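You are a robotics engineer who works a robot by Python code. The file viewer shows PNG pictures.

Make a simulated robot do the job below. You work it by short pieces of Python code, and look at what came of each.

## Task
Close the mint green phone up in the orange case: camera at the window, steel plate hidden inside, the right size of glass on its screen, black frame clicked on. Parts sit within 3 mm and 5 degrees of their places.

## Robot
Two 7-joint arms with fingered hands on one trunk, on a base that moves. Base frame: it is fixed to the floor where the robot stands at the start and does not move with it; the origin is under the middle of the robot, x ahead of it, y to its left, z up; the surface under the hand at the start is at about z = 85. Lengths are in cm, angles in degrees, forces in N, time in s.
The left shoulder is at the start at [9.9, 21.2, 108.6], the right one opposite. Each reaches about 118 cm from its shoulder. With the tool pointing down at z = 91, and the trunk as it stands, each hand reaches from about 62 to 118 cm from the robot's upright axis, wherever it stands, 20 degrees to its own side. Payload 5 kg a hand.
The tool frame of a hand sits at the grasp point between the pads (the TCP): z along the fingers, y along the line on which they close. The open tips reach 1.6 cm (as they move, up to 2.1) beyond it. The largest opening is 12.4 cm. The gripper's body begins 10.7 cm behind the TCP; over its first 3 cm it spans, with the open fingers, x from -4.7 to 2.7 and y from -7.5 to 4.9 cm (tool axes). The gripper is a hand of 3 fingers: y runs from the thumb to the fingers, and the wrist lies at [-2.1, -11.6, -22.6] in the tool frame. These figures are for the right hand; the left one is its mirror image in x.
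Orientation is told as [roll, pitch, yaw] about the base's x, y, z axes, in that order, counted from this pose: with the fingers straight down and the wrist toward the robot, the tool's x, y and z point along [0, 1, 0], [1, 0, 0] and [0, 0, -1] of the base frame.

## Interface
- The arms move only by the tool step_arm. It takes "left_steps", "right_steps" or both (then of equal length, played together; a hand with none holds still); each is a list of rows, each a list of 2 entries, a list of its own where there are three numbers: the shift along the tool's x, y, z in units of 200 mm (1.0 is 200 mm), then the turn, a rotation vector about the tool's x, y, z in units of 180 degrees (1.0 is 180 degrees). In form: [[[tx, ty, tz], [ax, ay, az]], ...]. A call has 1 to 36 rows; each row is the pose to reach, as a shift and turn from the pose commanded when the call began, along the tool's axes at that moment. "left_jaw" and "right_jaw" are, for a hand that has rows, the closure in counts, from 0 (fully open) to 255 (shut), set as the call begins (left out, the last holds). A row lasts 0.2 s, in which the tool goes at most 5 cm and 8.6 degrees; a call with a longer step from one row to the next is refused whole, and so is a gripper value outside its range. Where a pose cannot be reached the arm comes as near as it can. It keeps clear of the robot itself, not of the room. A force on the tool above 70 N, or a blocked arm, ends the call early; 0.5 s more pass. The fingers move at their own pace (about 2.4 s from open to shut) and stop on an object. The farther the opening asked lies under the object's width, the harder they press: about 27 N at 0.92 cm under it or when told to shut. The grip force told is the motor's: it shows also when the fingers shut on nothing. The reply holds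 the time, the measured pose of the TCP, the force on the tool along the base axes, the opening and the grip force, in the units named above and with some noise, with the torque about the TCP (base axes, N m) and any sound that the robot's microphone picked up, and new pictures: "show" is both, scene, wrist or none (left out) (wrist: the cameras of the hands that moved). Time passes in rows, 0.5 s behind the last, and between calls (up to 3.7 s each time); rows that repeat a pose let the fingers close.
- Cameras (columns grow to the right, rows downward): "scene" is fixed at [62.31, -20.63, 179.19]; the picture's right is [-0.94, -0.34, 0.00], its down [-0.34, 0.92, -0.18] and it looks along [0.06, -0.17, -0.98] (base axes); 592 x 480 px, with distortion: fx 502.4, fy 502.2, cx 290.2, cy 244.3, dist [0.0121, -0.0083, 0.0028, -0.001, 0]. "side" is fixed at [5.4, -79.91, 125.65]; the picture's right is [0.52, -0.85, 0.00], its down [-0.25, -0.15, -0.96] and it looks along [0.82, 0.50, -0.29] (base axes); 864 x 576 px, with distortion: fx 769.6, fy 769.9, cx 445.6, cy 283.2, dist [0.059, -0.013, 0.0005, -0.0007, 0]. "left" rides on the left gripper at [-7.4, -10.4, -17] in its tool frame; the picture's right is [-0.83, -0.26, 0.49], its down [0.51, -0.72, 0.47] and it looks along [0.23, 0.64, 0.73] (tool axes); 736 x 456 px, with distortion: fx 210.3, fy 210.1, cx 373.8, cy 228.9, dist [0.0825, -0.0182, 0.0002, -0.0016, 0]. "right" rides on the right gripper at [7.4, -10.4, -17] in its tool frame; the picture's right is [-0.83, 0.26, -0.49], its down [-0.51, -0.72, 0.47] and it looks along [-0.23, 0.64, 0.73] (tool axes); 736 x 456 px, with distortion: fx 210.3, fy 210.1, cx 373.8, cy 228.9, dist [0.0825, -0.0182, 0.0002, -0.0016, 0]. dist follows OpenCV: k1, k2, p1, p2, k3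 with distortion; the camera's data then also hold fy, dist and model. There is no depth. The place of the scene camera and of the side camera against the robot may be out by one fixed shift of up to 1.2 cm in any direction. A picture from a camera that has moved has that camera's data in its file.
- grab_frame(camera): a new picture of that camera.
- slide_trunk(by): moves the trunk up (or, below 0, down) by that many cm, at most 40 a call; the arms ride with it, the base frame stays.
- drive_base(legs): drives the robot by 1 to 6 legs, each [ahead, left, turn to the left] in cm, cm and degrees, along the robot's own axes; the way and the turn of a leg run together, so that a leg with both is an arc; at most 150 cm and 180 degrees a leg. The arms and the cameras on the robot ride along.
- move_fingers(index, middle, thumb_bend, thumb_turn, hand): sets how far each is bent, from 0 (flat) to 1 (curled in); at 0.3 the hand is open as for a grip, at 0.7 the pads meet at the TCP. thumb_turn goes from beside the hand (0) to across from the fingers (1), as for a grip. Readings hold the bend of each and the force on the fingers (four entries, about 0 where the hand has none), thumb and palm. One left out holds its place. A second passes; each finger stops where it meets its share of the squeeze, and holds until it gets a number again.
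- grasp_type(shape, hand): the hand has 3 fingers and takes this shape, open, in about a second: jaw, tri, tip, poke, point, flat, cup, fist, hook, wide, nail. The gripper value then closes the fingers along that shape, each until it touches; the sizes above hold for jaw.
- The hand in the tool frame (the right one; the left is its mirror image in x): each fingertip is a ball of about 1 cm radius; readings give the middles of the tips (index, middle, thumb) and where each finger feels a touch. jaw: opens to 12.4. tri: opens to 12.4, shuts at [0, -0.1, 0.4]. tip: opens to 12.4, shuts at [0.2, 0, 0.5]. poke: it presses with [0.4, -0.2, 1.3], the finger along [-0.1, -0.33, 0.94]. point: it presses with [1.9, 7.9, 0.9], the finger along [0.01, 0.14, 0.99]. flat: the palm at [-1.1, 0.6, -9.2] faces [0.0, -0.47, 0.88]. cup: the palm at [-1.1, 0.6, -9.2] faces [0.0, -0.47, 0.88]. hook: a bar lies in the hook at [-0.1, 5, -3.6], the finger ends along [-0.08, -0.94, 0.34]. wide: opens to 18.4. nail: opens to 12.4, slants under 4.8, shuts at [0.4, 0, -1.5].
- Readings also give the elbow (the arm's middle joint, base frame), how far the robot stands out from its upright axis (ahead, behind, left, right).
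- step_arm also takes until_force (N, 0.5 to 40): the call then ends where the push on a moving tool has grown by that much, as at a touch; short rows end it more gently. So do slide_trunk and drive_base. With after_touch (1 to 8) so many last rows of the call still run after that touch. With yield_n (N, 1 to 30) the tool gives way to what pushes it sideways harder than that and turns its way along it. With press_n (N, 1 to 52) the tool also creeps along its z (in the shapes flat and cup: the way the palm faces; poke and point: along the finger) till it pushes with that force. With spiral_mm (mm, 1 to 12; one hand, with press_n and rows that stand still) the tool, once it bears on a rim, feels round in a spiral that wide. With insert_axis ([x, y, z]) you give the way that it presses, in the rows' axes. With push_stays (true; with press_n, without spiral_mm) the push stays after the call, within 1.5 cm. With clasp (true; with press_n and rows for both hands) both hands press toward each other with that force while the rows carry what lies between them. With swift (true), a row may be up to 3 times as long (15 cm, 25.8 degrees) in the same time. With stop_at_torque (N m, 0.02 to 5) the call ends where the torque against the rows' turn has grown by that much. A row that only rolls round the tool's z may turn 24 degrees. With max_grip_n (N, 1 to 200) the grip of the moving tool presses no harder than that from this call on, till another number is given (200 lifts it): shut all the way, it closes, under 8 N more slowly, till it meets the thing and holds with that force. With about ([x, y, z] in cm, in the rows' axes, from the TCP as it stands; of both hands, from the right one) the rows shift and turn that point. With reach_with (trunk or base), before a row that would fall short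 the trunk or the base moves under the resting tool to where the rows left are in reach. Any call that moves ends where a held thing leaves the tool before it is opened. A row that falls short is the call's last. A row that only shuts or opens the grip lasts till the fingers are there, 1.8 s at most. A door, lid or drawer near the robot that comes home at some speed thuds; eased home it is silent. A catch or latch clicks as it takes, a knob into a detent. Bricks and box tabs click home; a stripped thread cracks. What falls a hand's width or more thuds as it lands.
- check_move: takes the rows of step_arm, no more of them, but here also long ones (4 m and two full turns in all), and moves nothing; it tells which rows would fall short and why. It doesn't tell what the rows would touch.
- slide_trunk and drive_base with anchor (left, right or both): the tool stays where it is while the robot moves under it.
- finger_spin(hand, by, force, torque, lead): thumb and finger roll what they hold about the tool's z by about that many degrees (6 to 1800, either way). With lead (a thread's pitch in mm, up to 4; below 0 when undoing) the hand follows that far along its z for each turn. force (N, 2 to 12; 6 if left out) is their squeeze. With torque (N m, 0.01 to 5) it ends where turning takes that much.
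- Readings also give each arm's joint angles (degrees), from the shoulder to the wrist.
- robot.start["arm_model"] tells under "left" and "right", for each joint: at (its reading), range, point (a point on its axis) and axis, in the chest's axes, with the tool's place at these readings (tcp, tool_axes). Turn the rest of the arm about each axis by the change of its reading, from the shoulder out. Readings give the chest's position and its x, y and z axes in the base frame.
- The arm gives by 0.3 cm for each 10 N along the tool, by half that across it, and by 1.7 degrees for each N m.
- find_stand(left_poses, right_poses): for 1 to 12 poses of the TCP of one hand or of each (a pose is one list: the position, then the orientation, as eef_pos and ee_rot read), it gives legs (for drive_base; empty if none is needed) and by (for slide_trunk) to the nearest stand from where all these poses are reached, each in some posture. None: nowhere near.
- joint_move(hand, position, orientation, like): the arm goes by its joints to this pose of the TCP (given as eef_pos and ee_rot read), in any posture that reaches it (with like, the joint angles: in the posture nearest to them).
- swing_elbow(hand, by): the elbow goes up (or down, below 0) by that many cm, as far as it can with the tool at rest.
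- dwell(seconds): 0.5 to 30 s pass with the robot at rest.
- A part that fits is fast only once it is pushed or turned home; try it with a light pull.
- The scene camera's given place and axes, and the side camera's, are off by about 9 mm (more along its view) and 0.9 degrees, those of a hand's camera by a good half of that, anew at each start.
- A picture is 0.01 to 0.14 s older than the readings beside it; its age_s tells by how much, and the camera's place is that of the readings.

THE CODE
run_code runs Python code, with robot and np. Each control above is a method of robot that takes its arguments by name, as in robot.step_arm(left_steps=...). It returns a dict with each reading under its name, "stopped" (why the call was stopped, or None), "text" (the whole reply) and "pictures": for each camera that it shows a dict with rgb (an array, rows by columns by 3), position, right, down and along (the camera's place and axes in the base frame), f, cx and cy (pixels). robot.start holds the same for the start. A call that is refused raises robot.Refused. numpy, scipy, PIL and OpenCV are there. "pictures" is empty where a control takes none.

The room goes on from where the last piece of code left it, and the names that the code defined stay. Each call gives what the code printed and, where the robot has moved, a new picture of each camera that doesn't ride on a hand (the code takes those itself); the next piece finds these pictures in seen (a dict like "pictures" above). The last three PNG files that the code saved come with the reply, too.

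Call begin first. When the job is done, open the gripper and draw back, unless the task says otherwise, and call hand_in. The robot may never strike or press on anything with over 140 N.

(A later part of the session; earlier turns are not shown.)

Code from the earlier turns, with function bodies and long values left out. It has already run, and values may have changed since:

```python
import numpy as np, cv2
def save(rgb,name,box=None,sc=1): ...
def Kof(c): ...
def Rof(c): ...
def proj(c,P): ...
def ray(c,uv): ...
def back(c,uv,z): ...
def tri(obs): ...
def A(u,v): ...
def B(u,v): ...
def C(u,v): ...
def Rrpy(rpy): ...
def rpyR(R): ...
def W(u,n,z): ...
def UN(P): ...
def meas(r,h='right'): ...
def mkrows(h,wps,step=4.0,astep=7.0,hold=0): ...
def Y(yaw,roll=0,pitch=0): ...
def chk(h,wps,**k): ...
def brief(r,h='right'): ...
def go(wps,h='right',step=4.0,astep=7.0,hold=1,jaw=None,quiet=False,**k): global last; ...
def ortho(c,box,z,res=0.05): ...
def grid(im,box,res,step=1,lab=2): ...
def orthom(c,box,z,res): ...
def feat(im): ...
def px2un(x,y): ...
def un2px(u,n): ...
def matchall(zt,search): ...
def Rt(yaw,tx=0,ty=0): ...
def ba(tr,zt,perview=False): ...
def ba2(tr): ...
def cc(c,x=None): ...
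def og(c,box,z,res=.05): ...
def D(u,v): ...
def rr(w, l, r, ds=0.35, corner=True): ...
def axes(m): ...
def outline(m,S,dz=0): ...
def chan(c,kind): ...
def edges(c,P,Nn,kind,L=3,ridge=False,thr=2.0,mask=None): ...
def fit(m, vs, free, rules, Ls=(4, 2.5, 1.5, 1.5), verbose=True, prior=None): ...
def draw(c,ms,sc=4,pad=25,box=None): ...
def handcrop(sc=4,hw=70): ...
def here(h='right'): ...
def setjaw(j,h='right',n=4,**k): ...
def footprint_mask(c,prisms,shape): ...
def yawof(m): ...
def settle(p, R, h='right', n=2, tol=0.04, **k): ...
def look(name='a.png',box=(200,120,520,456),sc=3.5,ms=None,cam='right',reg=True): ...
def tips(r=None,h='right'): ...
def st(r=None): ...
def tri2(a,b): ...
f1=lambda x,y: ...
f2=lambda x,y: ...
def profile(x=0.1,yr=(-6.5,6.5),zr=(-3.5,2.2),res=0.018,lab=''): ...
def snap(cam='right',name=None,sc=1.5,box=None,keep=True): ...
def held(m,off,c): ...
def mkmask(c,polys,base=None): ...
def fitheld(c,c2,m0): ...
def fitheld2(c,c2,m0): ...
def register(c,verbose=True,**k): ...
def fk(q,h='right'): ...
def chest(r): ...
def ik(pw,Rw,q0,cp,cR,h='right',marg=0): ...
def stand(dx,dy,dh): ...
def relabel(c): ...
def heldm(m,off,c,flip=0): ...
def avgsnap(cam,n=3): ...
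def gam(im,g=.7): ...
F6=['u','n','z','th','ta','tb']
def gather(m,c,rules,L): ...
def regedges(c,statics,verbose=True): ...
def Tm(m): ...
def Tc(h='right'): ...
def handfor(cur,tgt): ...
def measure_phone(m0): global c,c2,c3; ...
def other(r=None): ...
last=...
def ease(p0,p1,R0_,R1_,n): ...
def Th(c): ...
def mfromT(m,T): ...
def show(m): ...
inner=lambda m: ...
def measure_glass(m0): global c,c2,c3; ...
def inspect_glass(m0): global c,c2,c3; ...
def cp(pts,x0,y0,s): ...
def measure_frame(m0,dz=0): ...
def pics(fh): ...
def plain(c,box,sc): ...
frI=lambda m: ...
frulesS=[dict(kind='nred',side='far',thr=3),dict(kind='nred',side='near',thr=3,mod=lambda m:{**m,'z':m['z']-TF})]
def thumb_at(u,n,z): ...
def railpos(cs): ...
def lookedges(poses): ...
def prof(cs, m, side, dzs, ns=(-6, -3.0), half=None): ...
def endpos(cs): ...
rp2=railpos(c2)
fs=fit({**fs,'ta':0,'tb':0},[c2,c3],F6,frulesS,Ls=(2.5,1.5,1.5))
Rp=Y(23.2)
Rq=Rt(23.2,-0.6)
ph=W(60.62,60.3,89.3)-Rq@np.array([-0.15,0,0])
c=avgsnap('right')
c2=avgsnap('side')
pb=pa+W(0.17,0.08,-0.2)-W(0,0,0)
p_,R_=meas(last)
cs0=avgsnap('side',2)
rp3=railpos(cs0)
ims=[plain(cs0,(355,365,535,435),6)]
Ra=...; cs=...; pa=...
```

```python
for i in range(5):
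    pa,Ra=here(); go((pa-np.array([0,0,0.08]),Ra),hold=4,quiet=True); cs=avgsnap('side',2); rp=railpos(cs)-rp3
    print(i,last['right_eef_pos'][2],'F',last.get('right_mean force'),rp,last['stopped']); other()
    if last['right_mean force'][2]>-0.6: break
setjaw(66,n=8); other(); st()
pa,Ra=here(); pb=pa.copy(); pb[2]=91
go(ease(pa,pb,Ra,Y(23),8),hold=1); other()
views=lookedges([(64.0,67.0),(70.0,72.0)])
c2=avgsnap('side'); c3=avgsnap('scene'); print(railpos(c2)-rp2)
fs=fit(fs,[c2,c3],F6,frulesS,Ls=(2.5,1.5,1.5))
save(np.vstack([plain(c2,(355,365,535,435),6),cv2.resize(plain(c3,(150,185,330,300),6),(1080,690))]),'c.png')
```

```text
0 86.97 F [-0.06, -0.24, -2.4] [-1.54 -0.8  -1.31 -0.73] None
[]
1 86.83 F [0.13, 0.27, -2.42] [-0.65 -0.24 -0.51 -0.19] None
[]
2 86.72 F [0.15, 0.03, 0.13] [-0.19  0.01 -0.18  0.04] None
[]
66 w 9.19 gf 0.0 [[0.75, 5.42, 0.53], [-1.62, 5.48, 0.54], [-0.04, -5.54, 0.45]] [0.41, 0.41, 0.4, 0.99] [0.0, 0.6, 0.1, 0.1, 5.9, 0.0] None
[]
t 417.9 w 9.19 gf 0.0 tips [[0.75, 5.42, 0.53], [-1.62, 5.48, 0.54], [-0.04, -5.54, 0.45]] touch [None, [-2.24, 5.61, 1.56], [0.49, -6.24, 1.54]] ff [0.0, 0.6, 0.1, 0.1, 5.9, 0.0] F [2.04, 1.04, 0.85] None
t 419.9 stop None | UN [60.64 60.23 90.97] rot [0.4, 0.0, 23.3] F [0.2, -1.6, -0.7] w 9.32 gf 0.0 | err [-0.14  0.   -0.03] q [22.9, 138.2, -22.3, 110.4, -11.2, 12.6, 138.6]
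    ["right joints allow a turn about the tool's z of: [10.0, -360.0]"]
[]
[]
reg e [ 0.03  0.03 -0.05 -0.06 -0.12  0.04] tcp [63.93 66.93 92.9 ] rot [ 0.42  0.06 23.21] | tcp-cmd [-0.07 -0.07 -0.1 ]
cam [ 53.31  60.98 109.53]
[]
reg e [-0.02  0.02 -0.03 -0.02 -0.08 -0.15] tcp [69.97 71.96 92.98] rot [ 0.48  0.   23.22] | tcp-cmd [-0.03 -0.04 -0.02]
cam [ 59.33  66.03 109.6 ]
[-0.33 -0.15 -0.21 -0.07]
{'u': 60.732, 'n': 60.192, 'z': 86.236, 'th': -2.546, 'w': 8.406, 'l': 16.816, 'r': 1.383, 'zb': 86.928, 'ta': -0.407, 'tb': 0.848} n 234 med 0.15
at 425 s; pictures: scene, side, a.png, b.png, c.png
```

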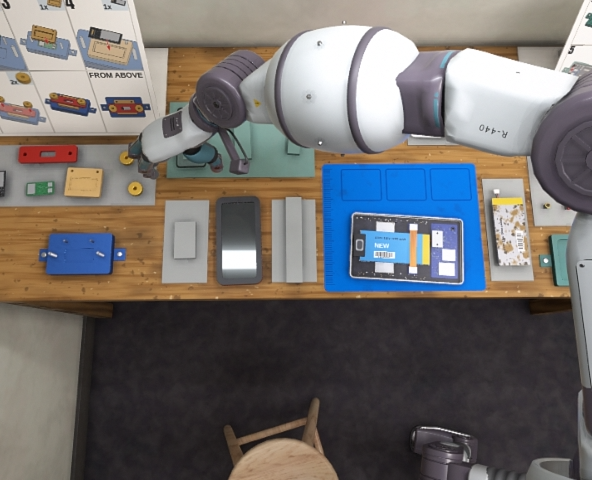

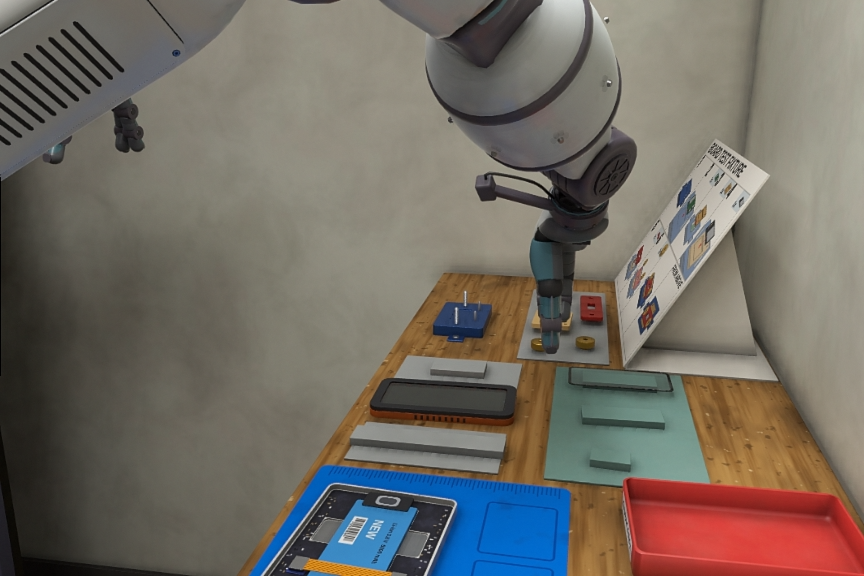

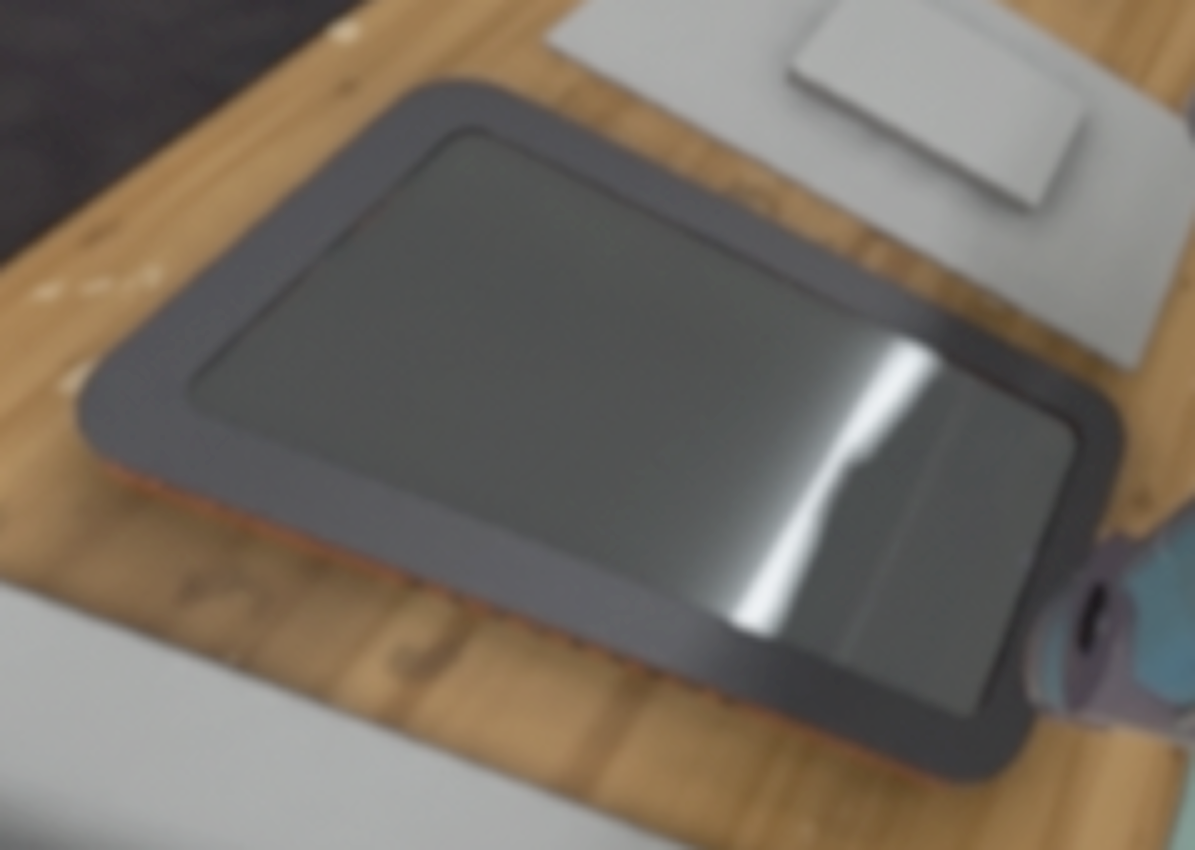

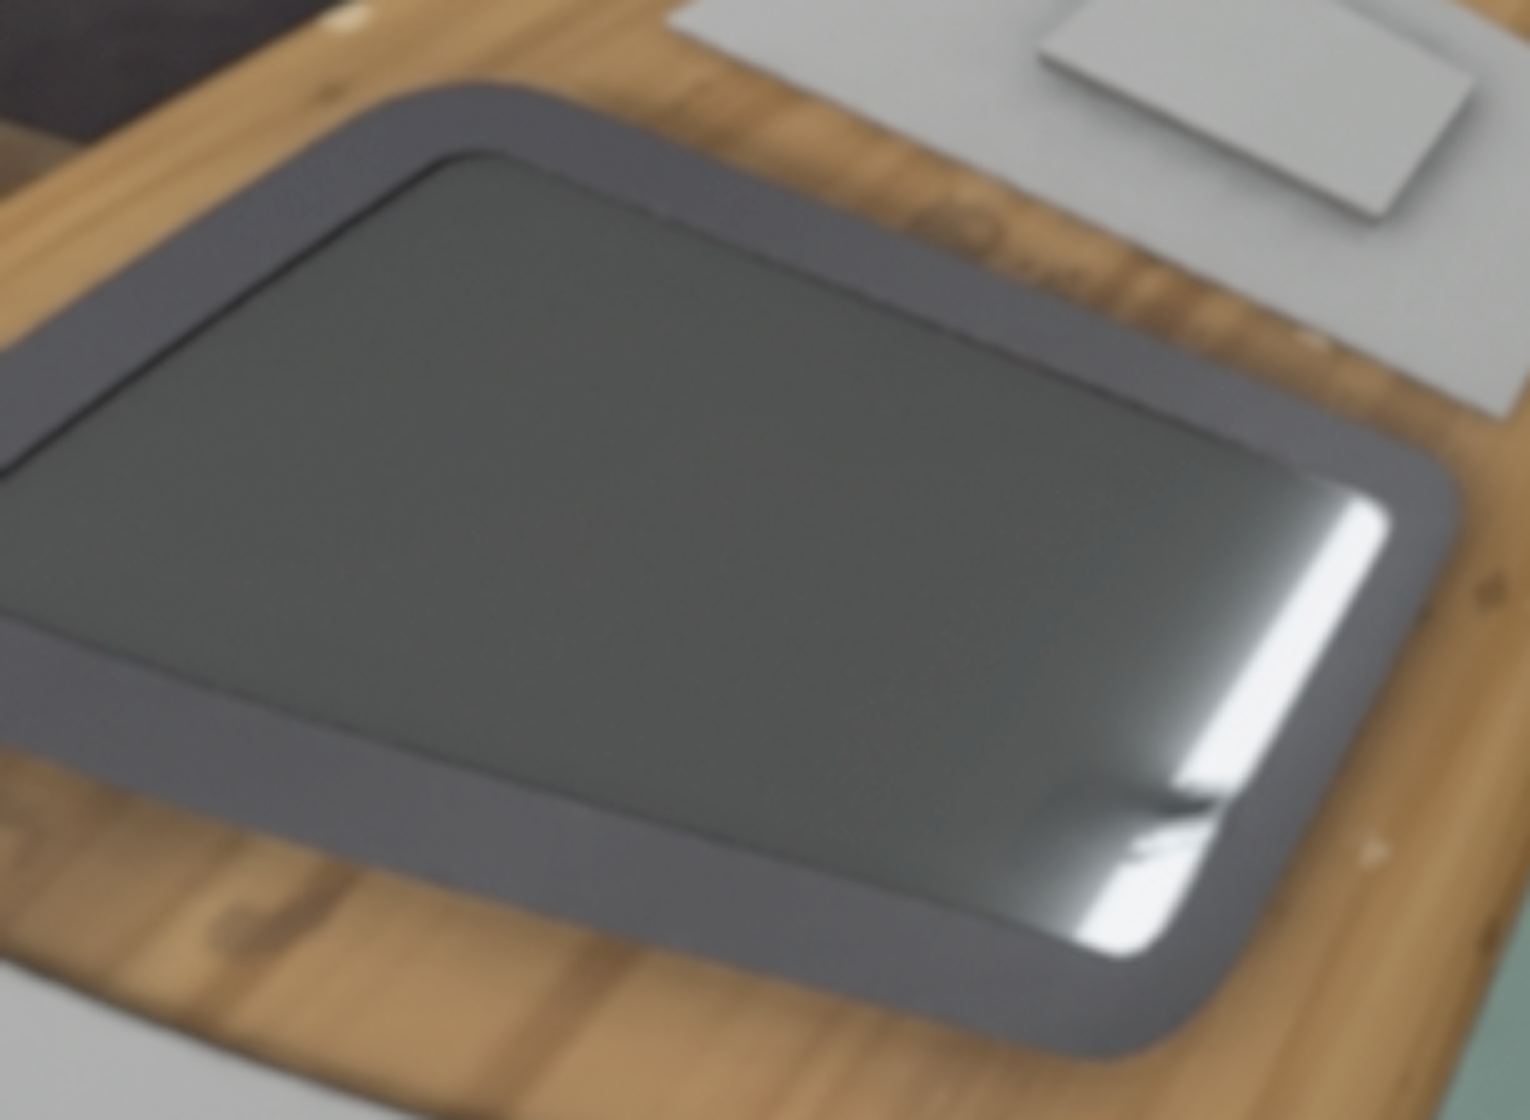

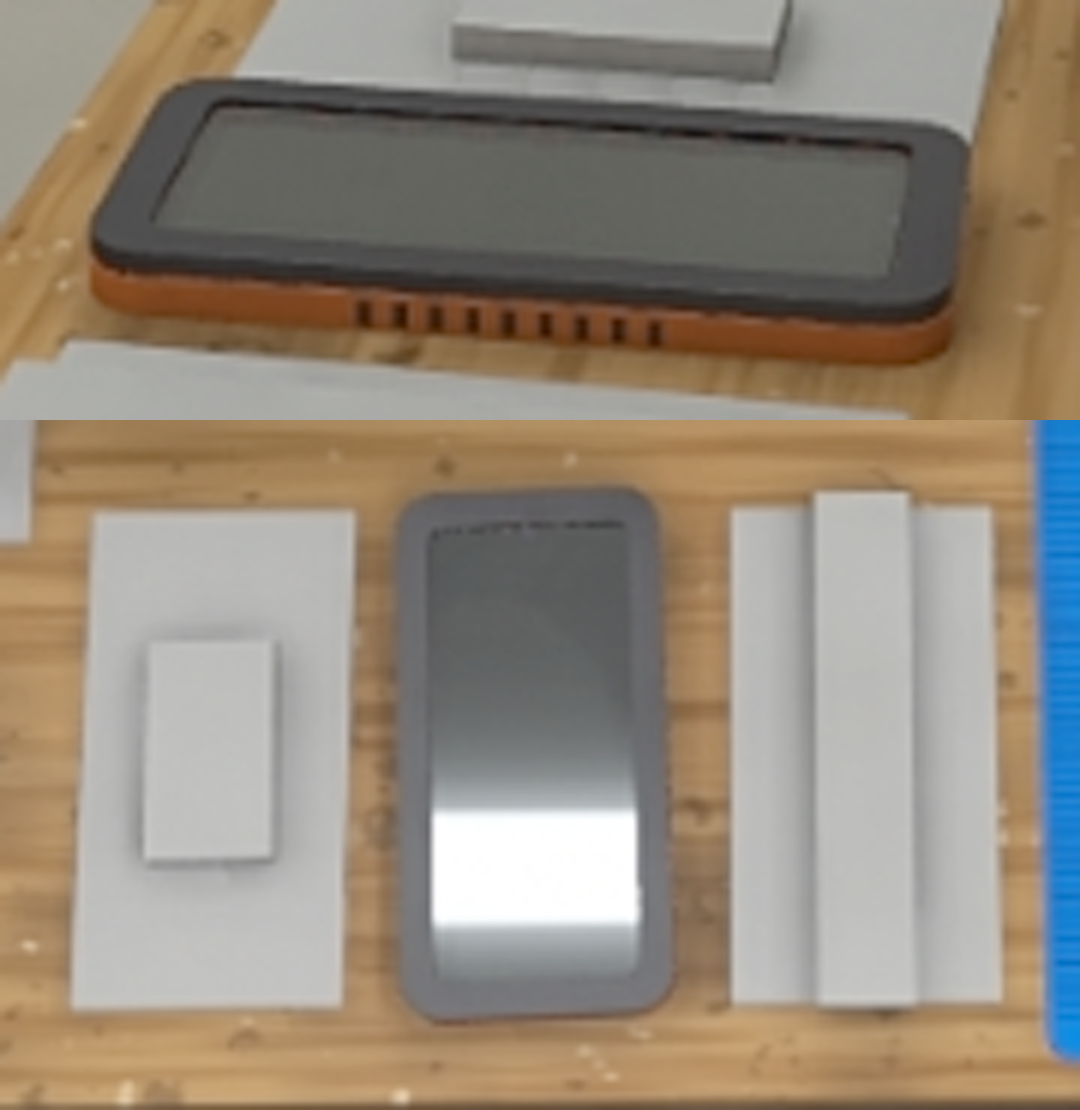

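```python
pa,Ra=here(); p1_=W(67,71,97)
go(ease(pa,p1_,Ra,Y(23),6),hold=4,jaw=0); other()
cv_=avgsnap('right',4); register(cv_)
q=proj(cc(cv_),outline(fs,rr(fs['w'],fs['l'],fs['r'],.5))[0]); x0,y0=np.maximum(q.min(0)-15,0).astype(int); x1,y1=np.minimum(q.max(0)+15,[736,456]).astype(int)
save(plain(cv_,(x0,y0,x1,y1),5),'a.png')
pa,Ra=here(); p2_=W(67,66,106); p3_=W(68,36,113)
print(chk('right',[(p2_,Y(23)),(p3_,Y(15))]), p3_)
```

```text
t 427.4 stop None | UN [66.96 70.93 96.96] rot [0.4, 0.0, 23.3] F [-0.05, -0.28, -0.3] w 12.17 gf 0.0 | err [-0.04 -0.07 -0.04] q [16.8, 133.8, -15.6, 87.9, -12.0, 29.7, 137.1]
    ["right joints allow a turn about the tool's z of: [20.0, -350.0]"]
[]
reg e [ 0.03 -0.08 -0.06 -0.01 -0.01 -0.09] tcp [67.01 70.99 96.9 ] rot [ 0.47  0.03 23.2 ] | tcp-cmd [ 0.01 -0.01 -0.1 ]
right hand would fall short: row 4, 5, 6 (row 4: joint 2, 7 at its end (1 is at the shoulder); short by 1.1 cm and 1.0 degrees; another posture of the arm reaches the last pose; with reach_with the robot looks for a place from which the rows are in reach)
right fingertips at the last pose, as now bent (base frame): [[82.8, -7.6, 112.6], [83.5, -10.0, 112.5], [69.2, -12.2, 112.8]] [ 76.25 -10.31 113.  ]
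at 427 s; pictures: scene, side, a.png
```

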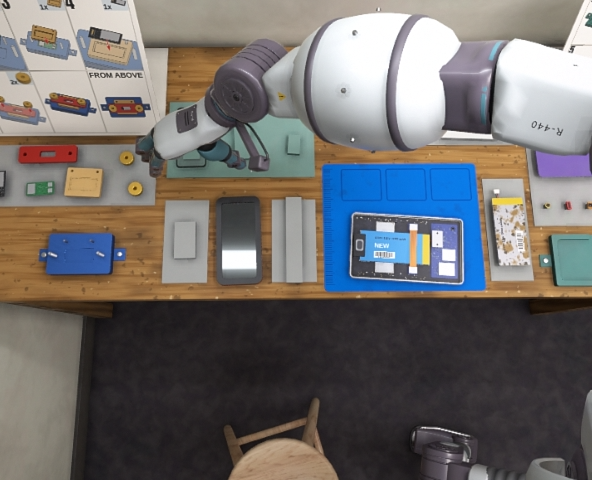

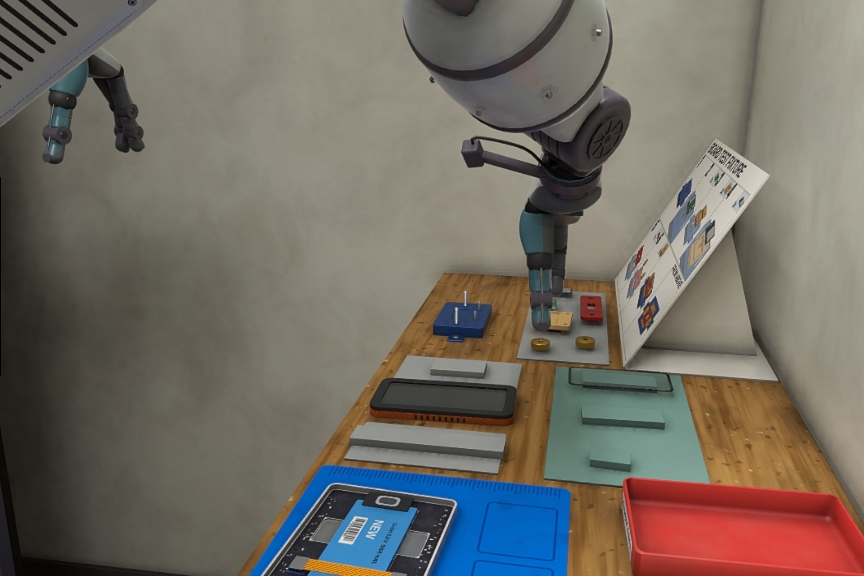

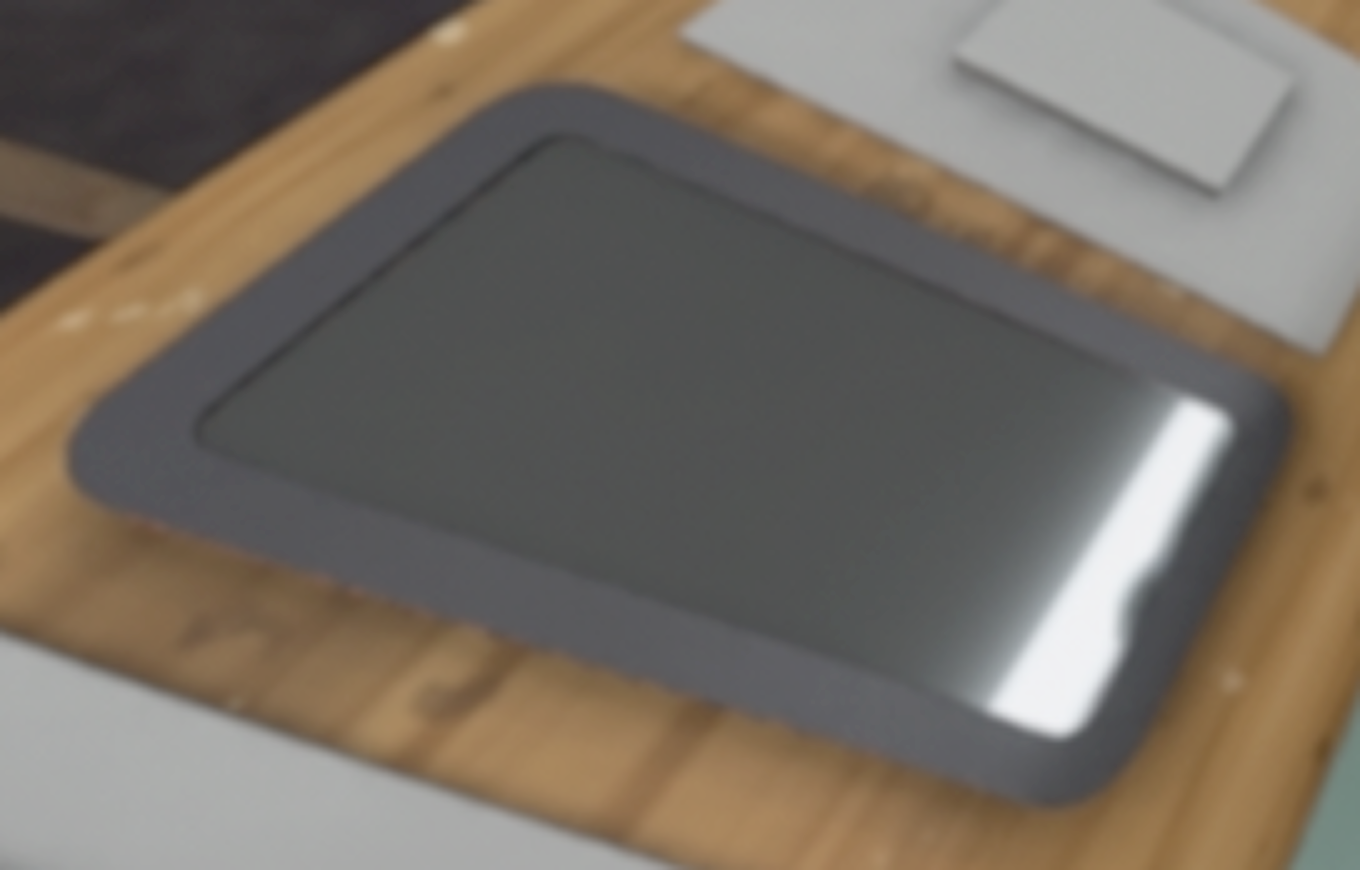

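```python
cands=[(W(70,50,112),Y(35)),(W(70,56,112),Y(30)),(W(67,62,112),Y(28)),(W(67,70,110),Y(25))]
for cd in cands:
    t=chk('right',[(W(67,68,104),Y(25)),cd]); print(UN(cd[0]),t.split('\n')[0])
    if t.startswith('every row'): break
if t.startswith('every row'):
    go([(W(67,68,104),Y(25)),cd],step=2.5,hold=4); other()
c3=avgsnap('scene'); c2=avgsnap('side')
s0=robot.start['pictures']
save(np.vstack([cv2.resize(s0['scene']['rgb'][:320],None,fx=2,fy=2),cv2.resize(c3['rgb'][:320],None,fx=2,fy=2)]),'a.png')
save(np.vstack([s0['side']['rgb'][120:],c2['rgb'][120:]]),'b.png')
```

```text
[ 70.  50. 112.] every row is in reach
t 430.7 stop None | UN [ 70.    49.94 111.85] rot [0.3, 0.1, 34.8] F [-0.21, 0.27, -0.02] w 12.17 gf 0.1 | err [ 0.   -0.06 -0.15] q [24.0, 143.6, -0.9, 97.0, -20.8, 37.3, 153.6]
    ["right joints allow a turn about the tool's z of: [10.0, -120.0]"]
[]
at 431 s; pictures: scene, side, a.png, b.png
```

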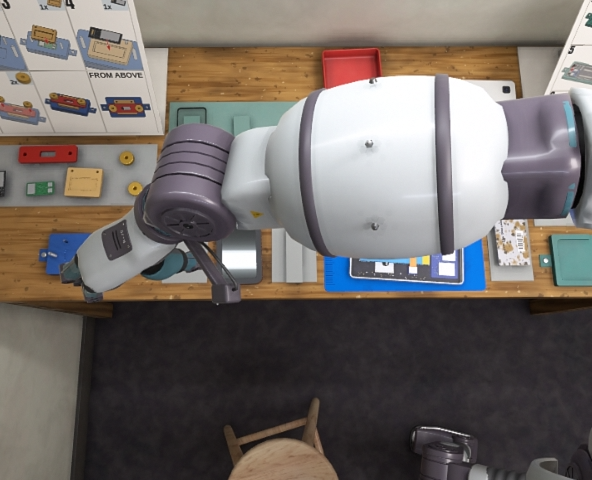

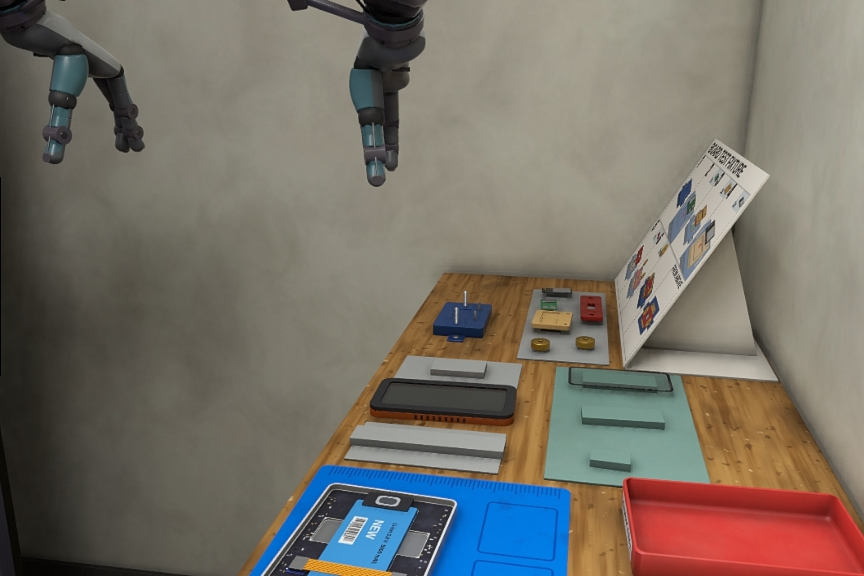

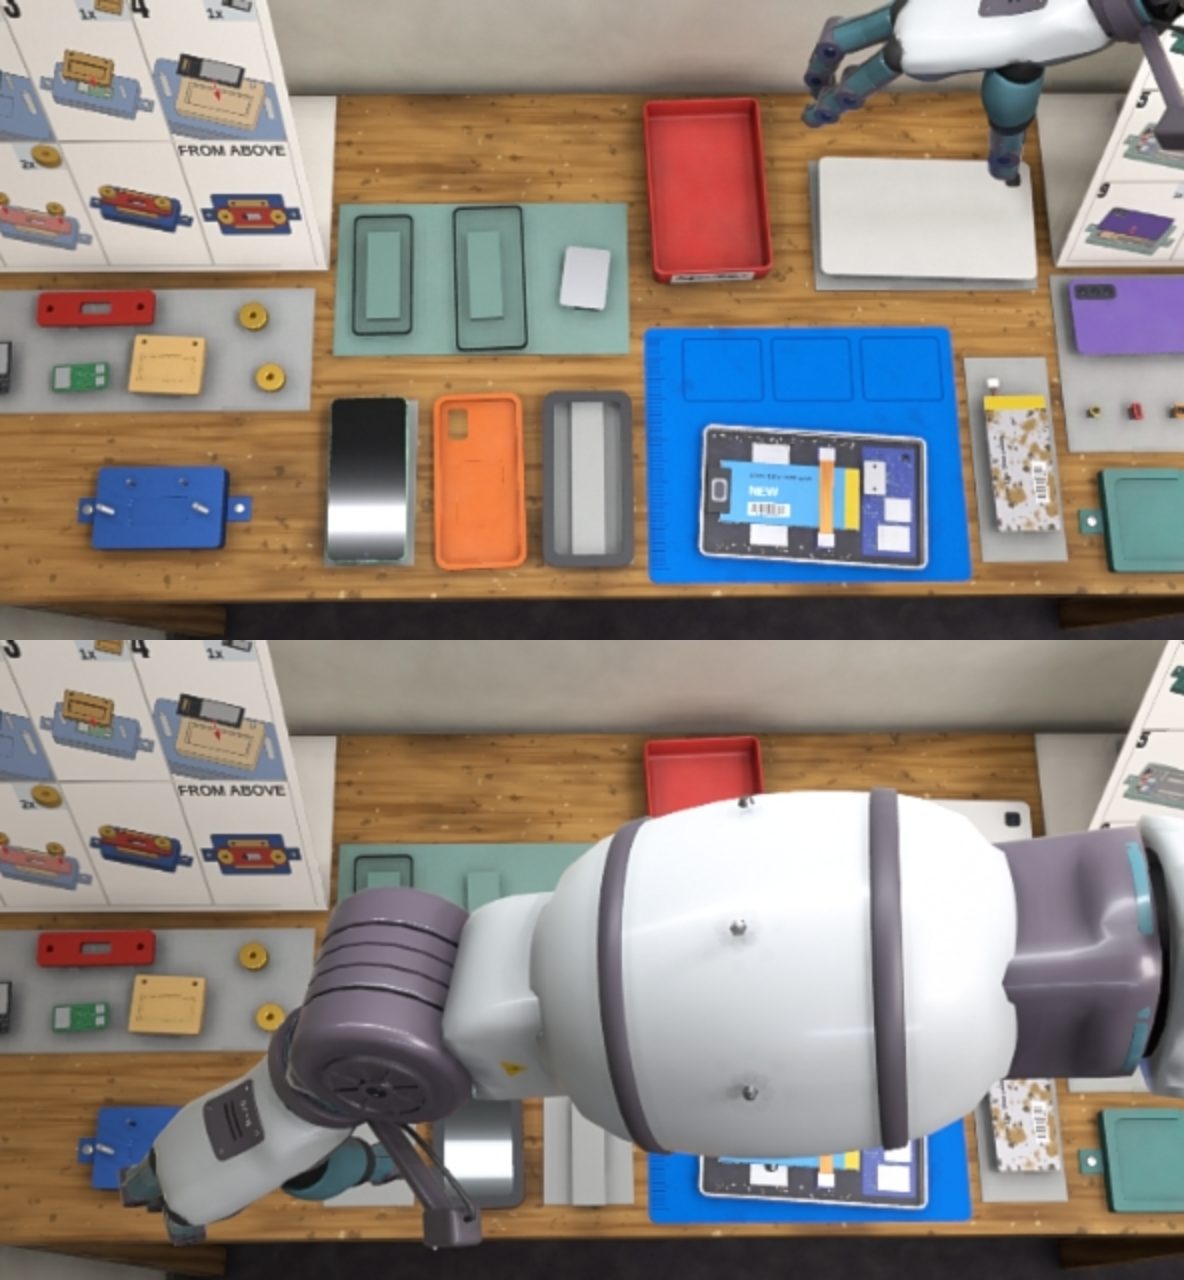

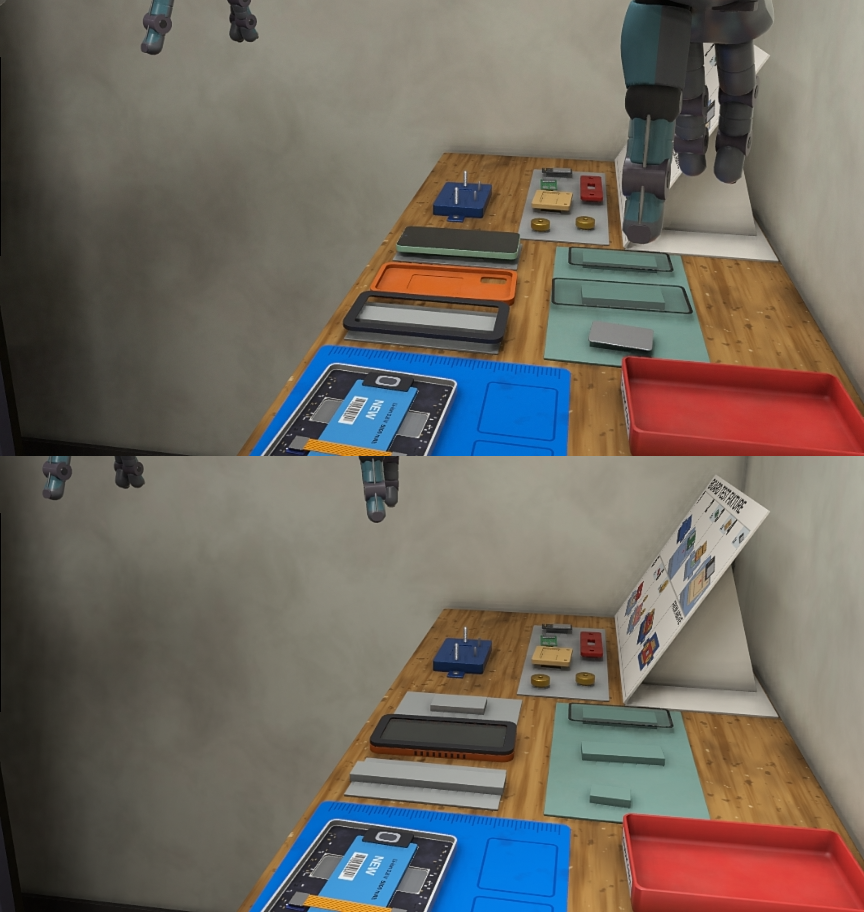

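Request:
hand_in()

```text
Handed in.
```

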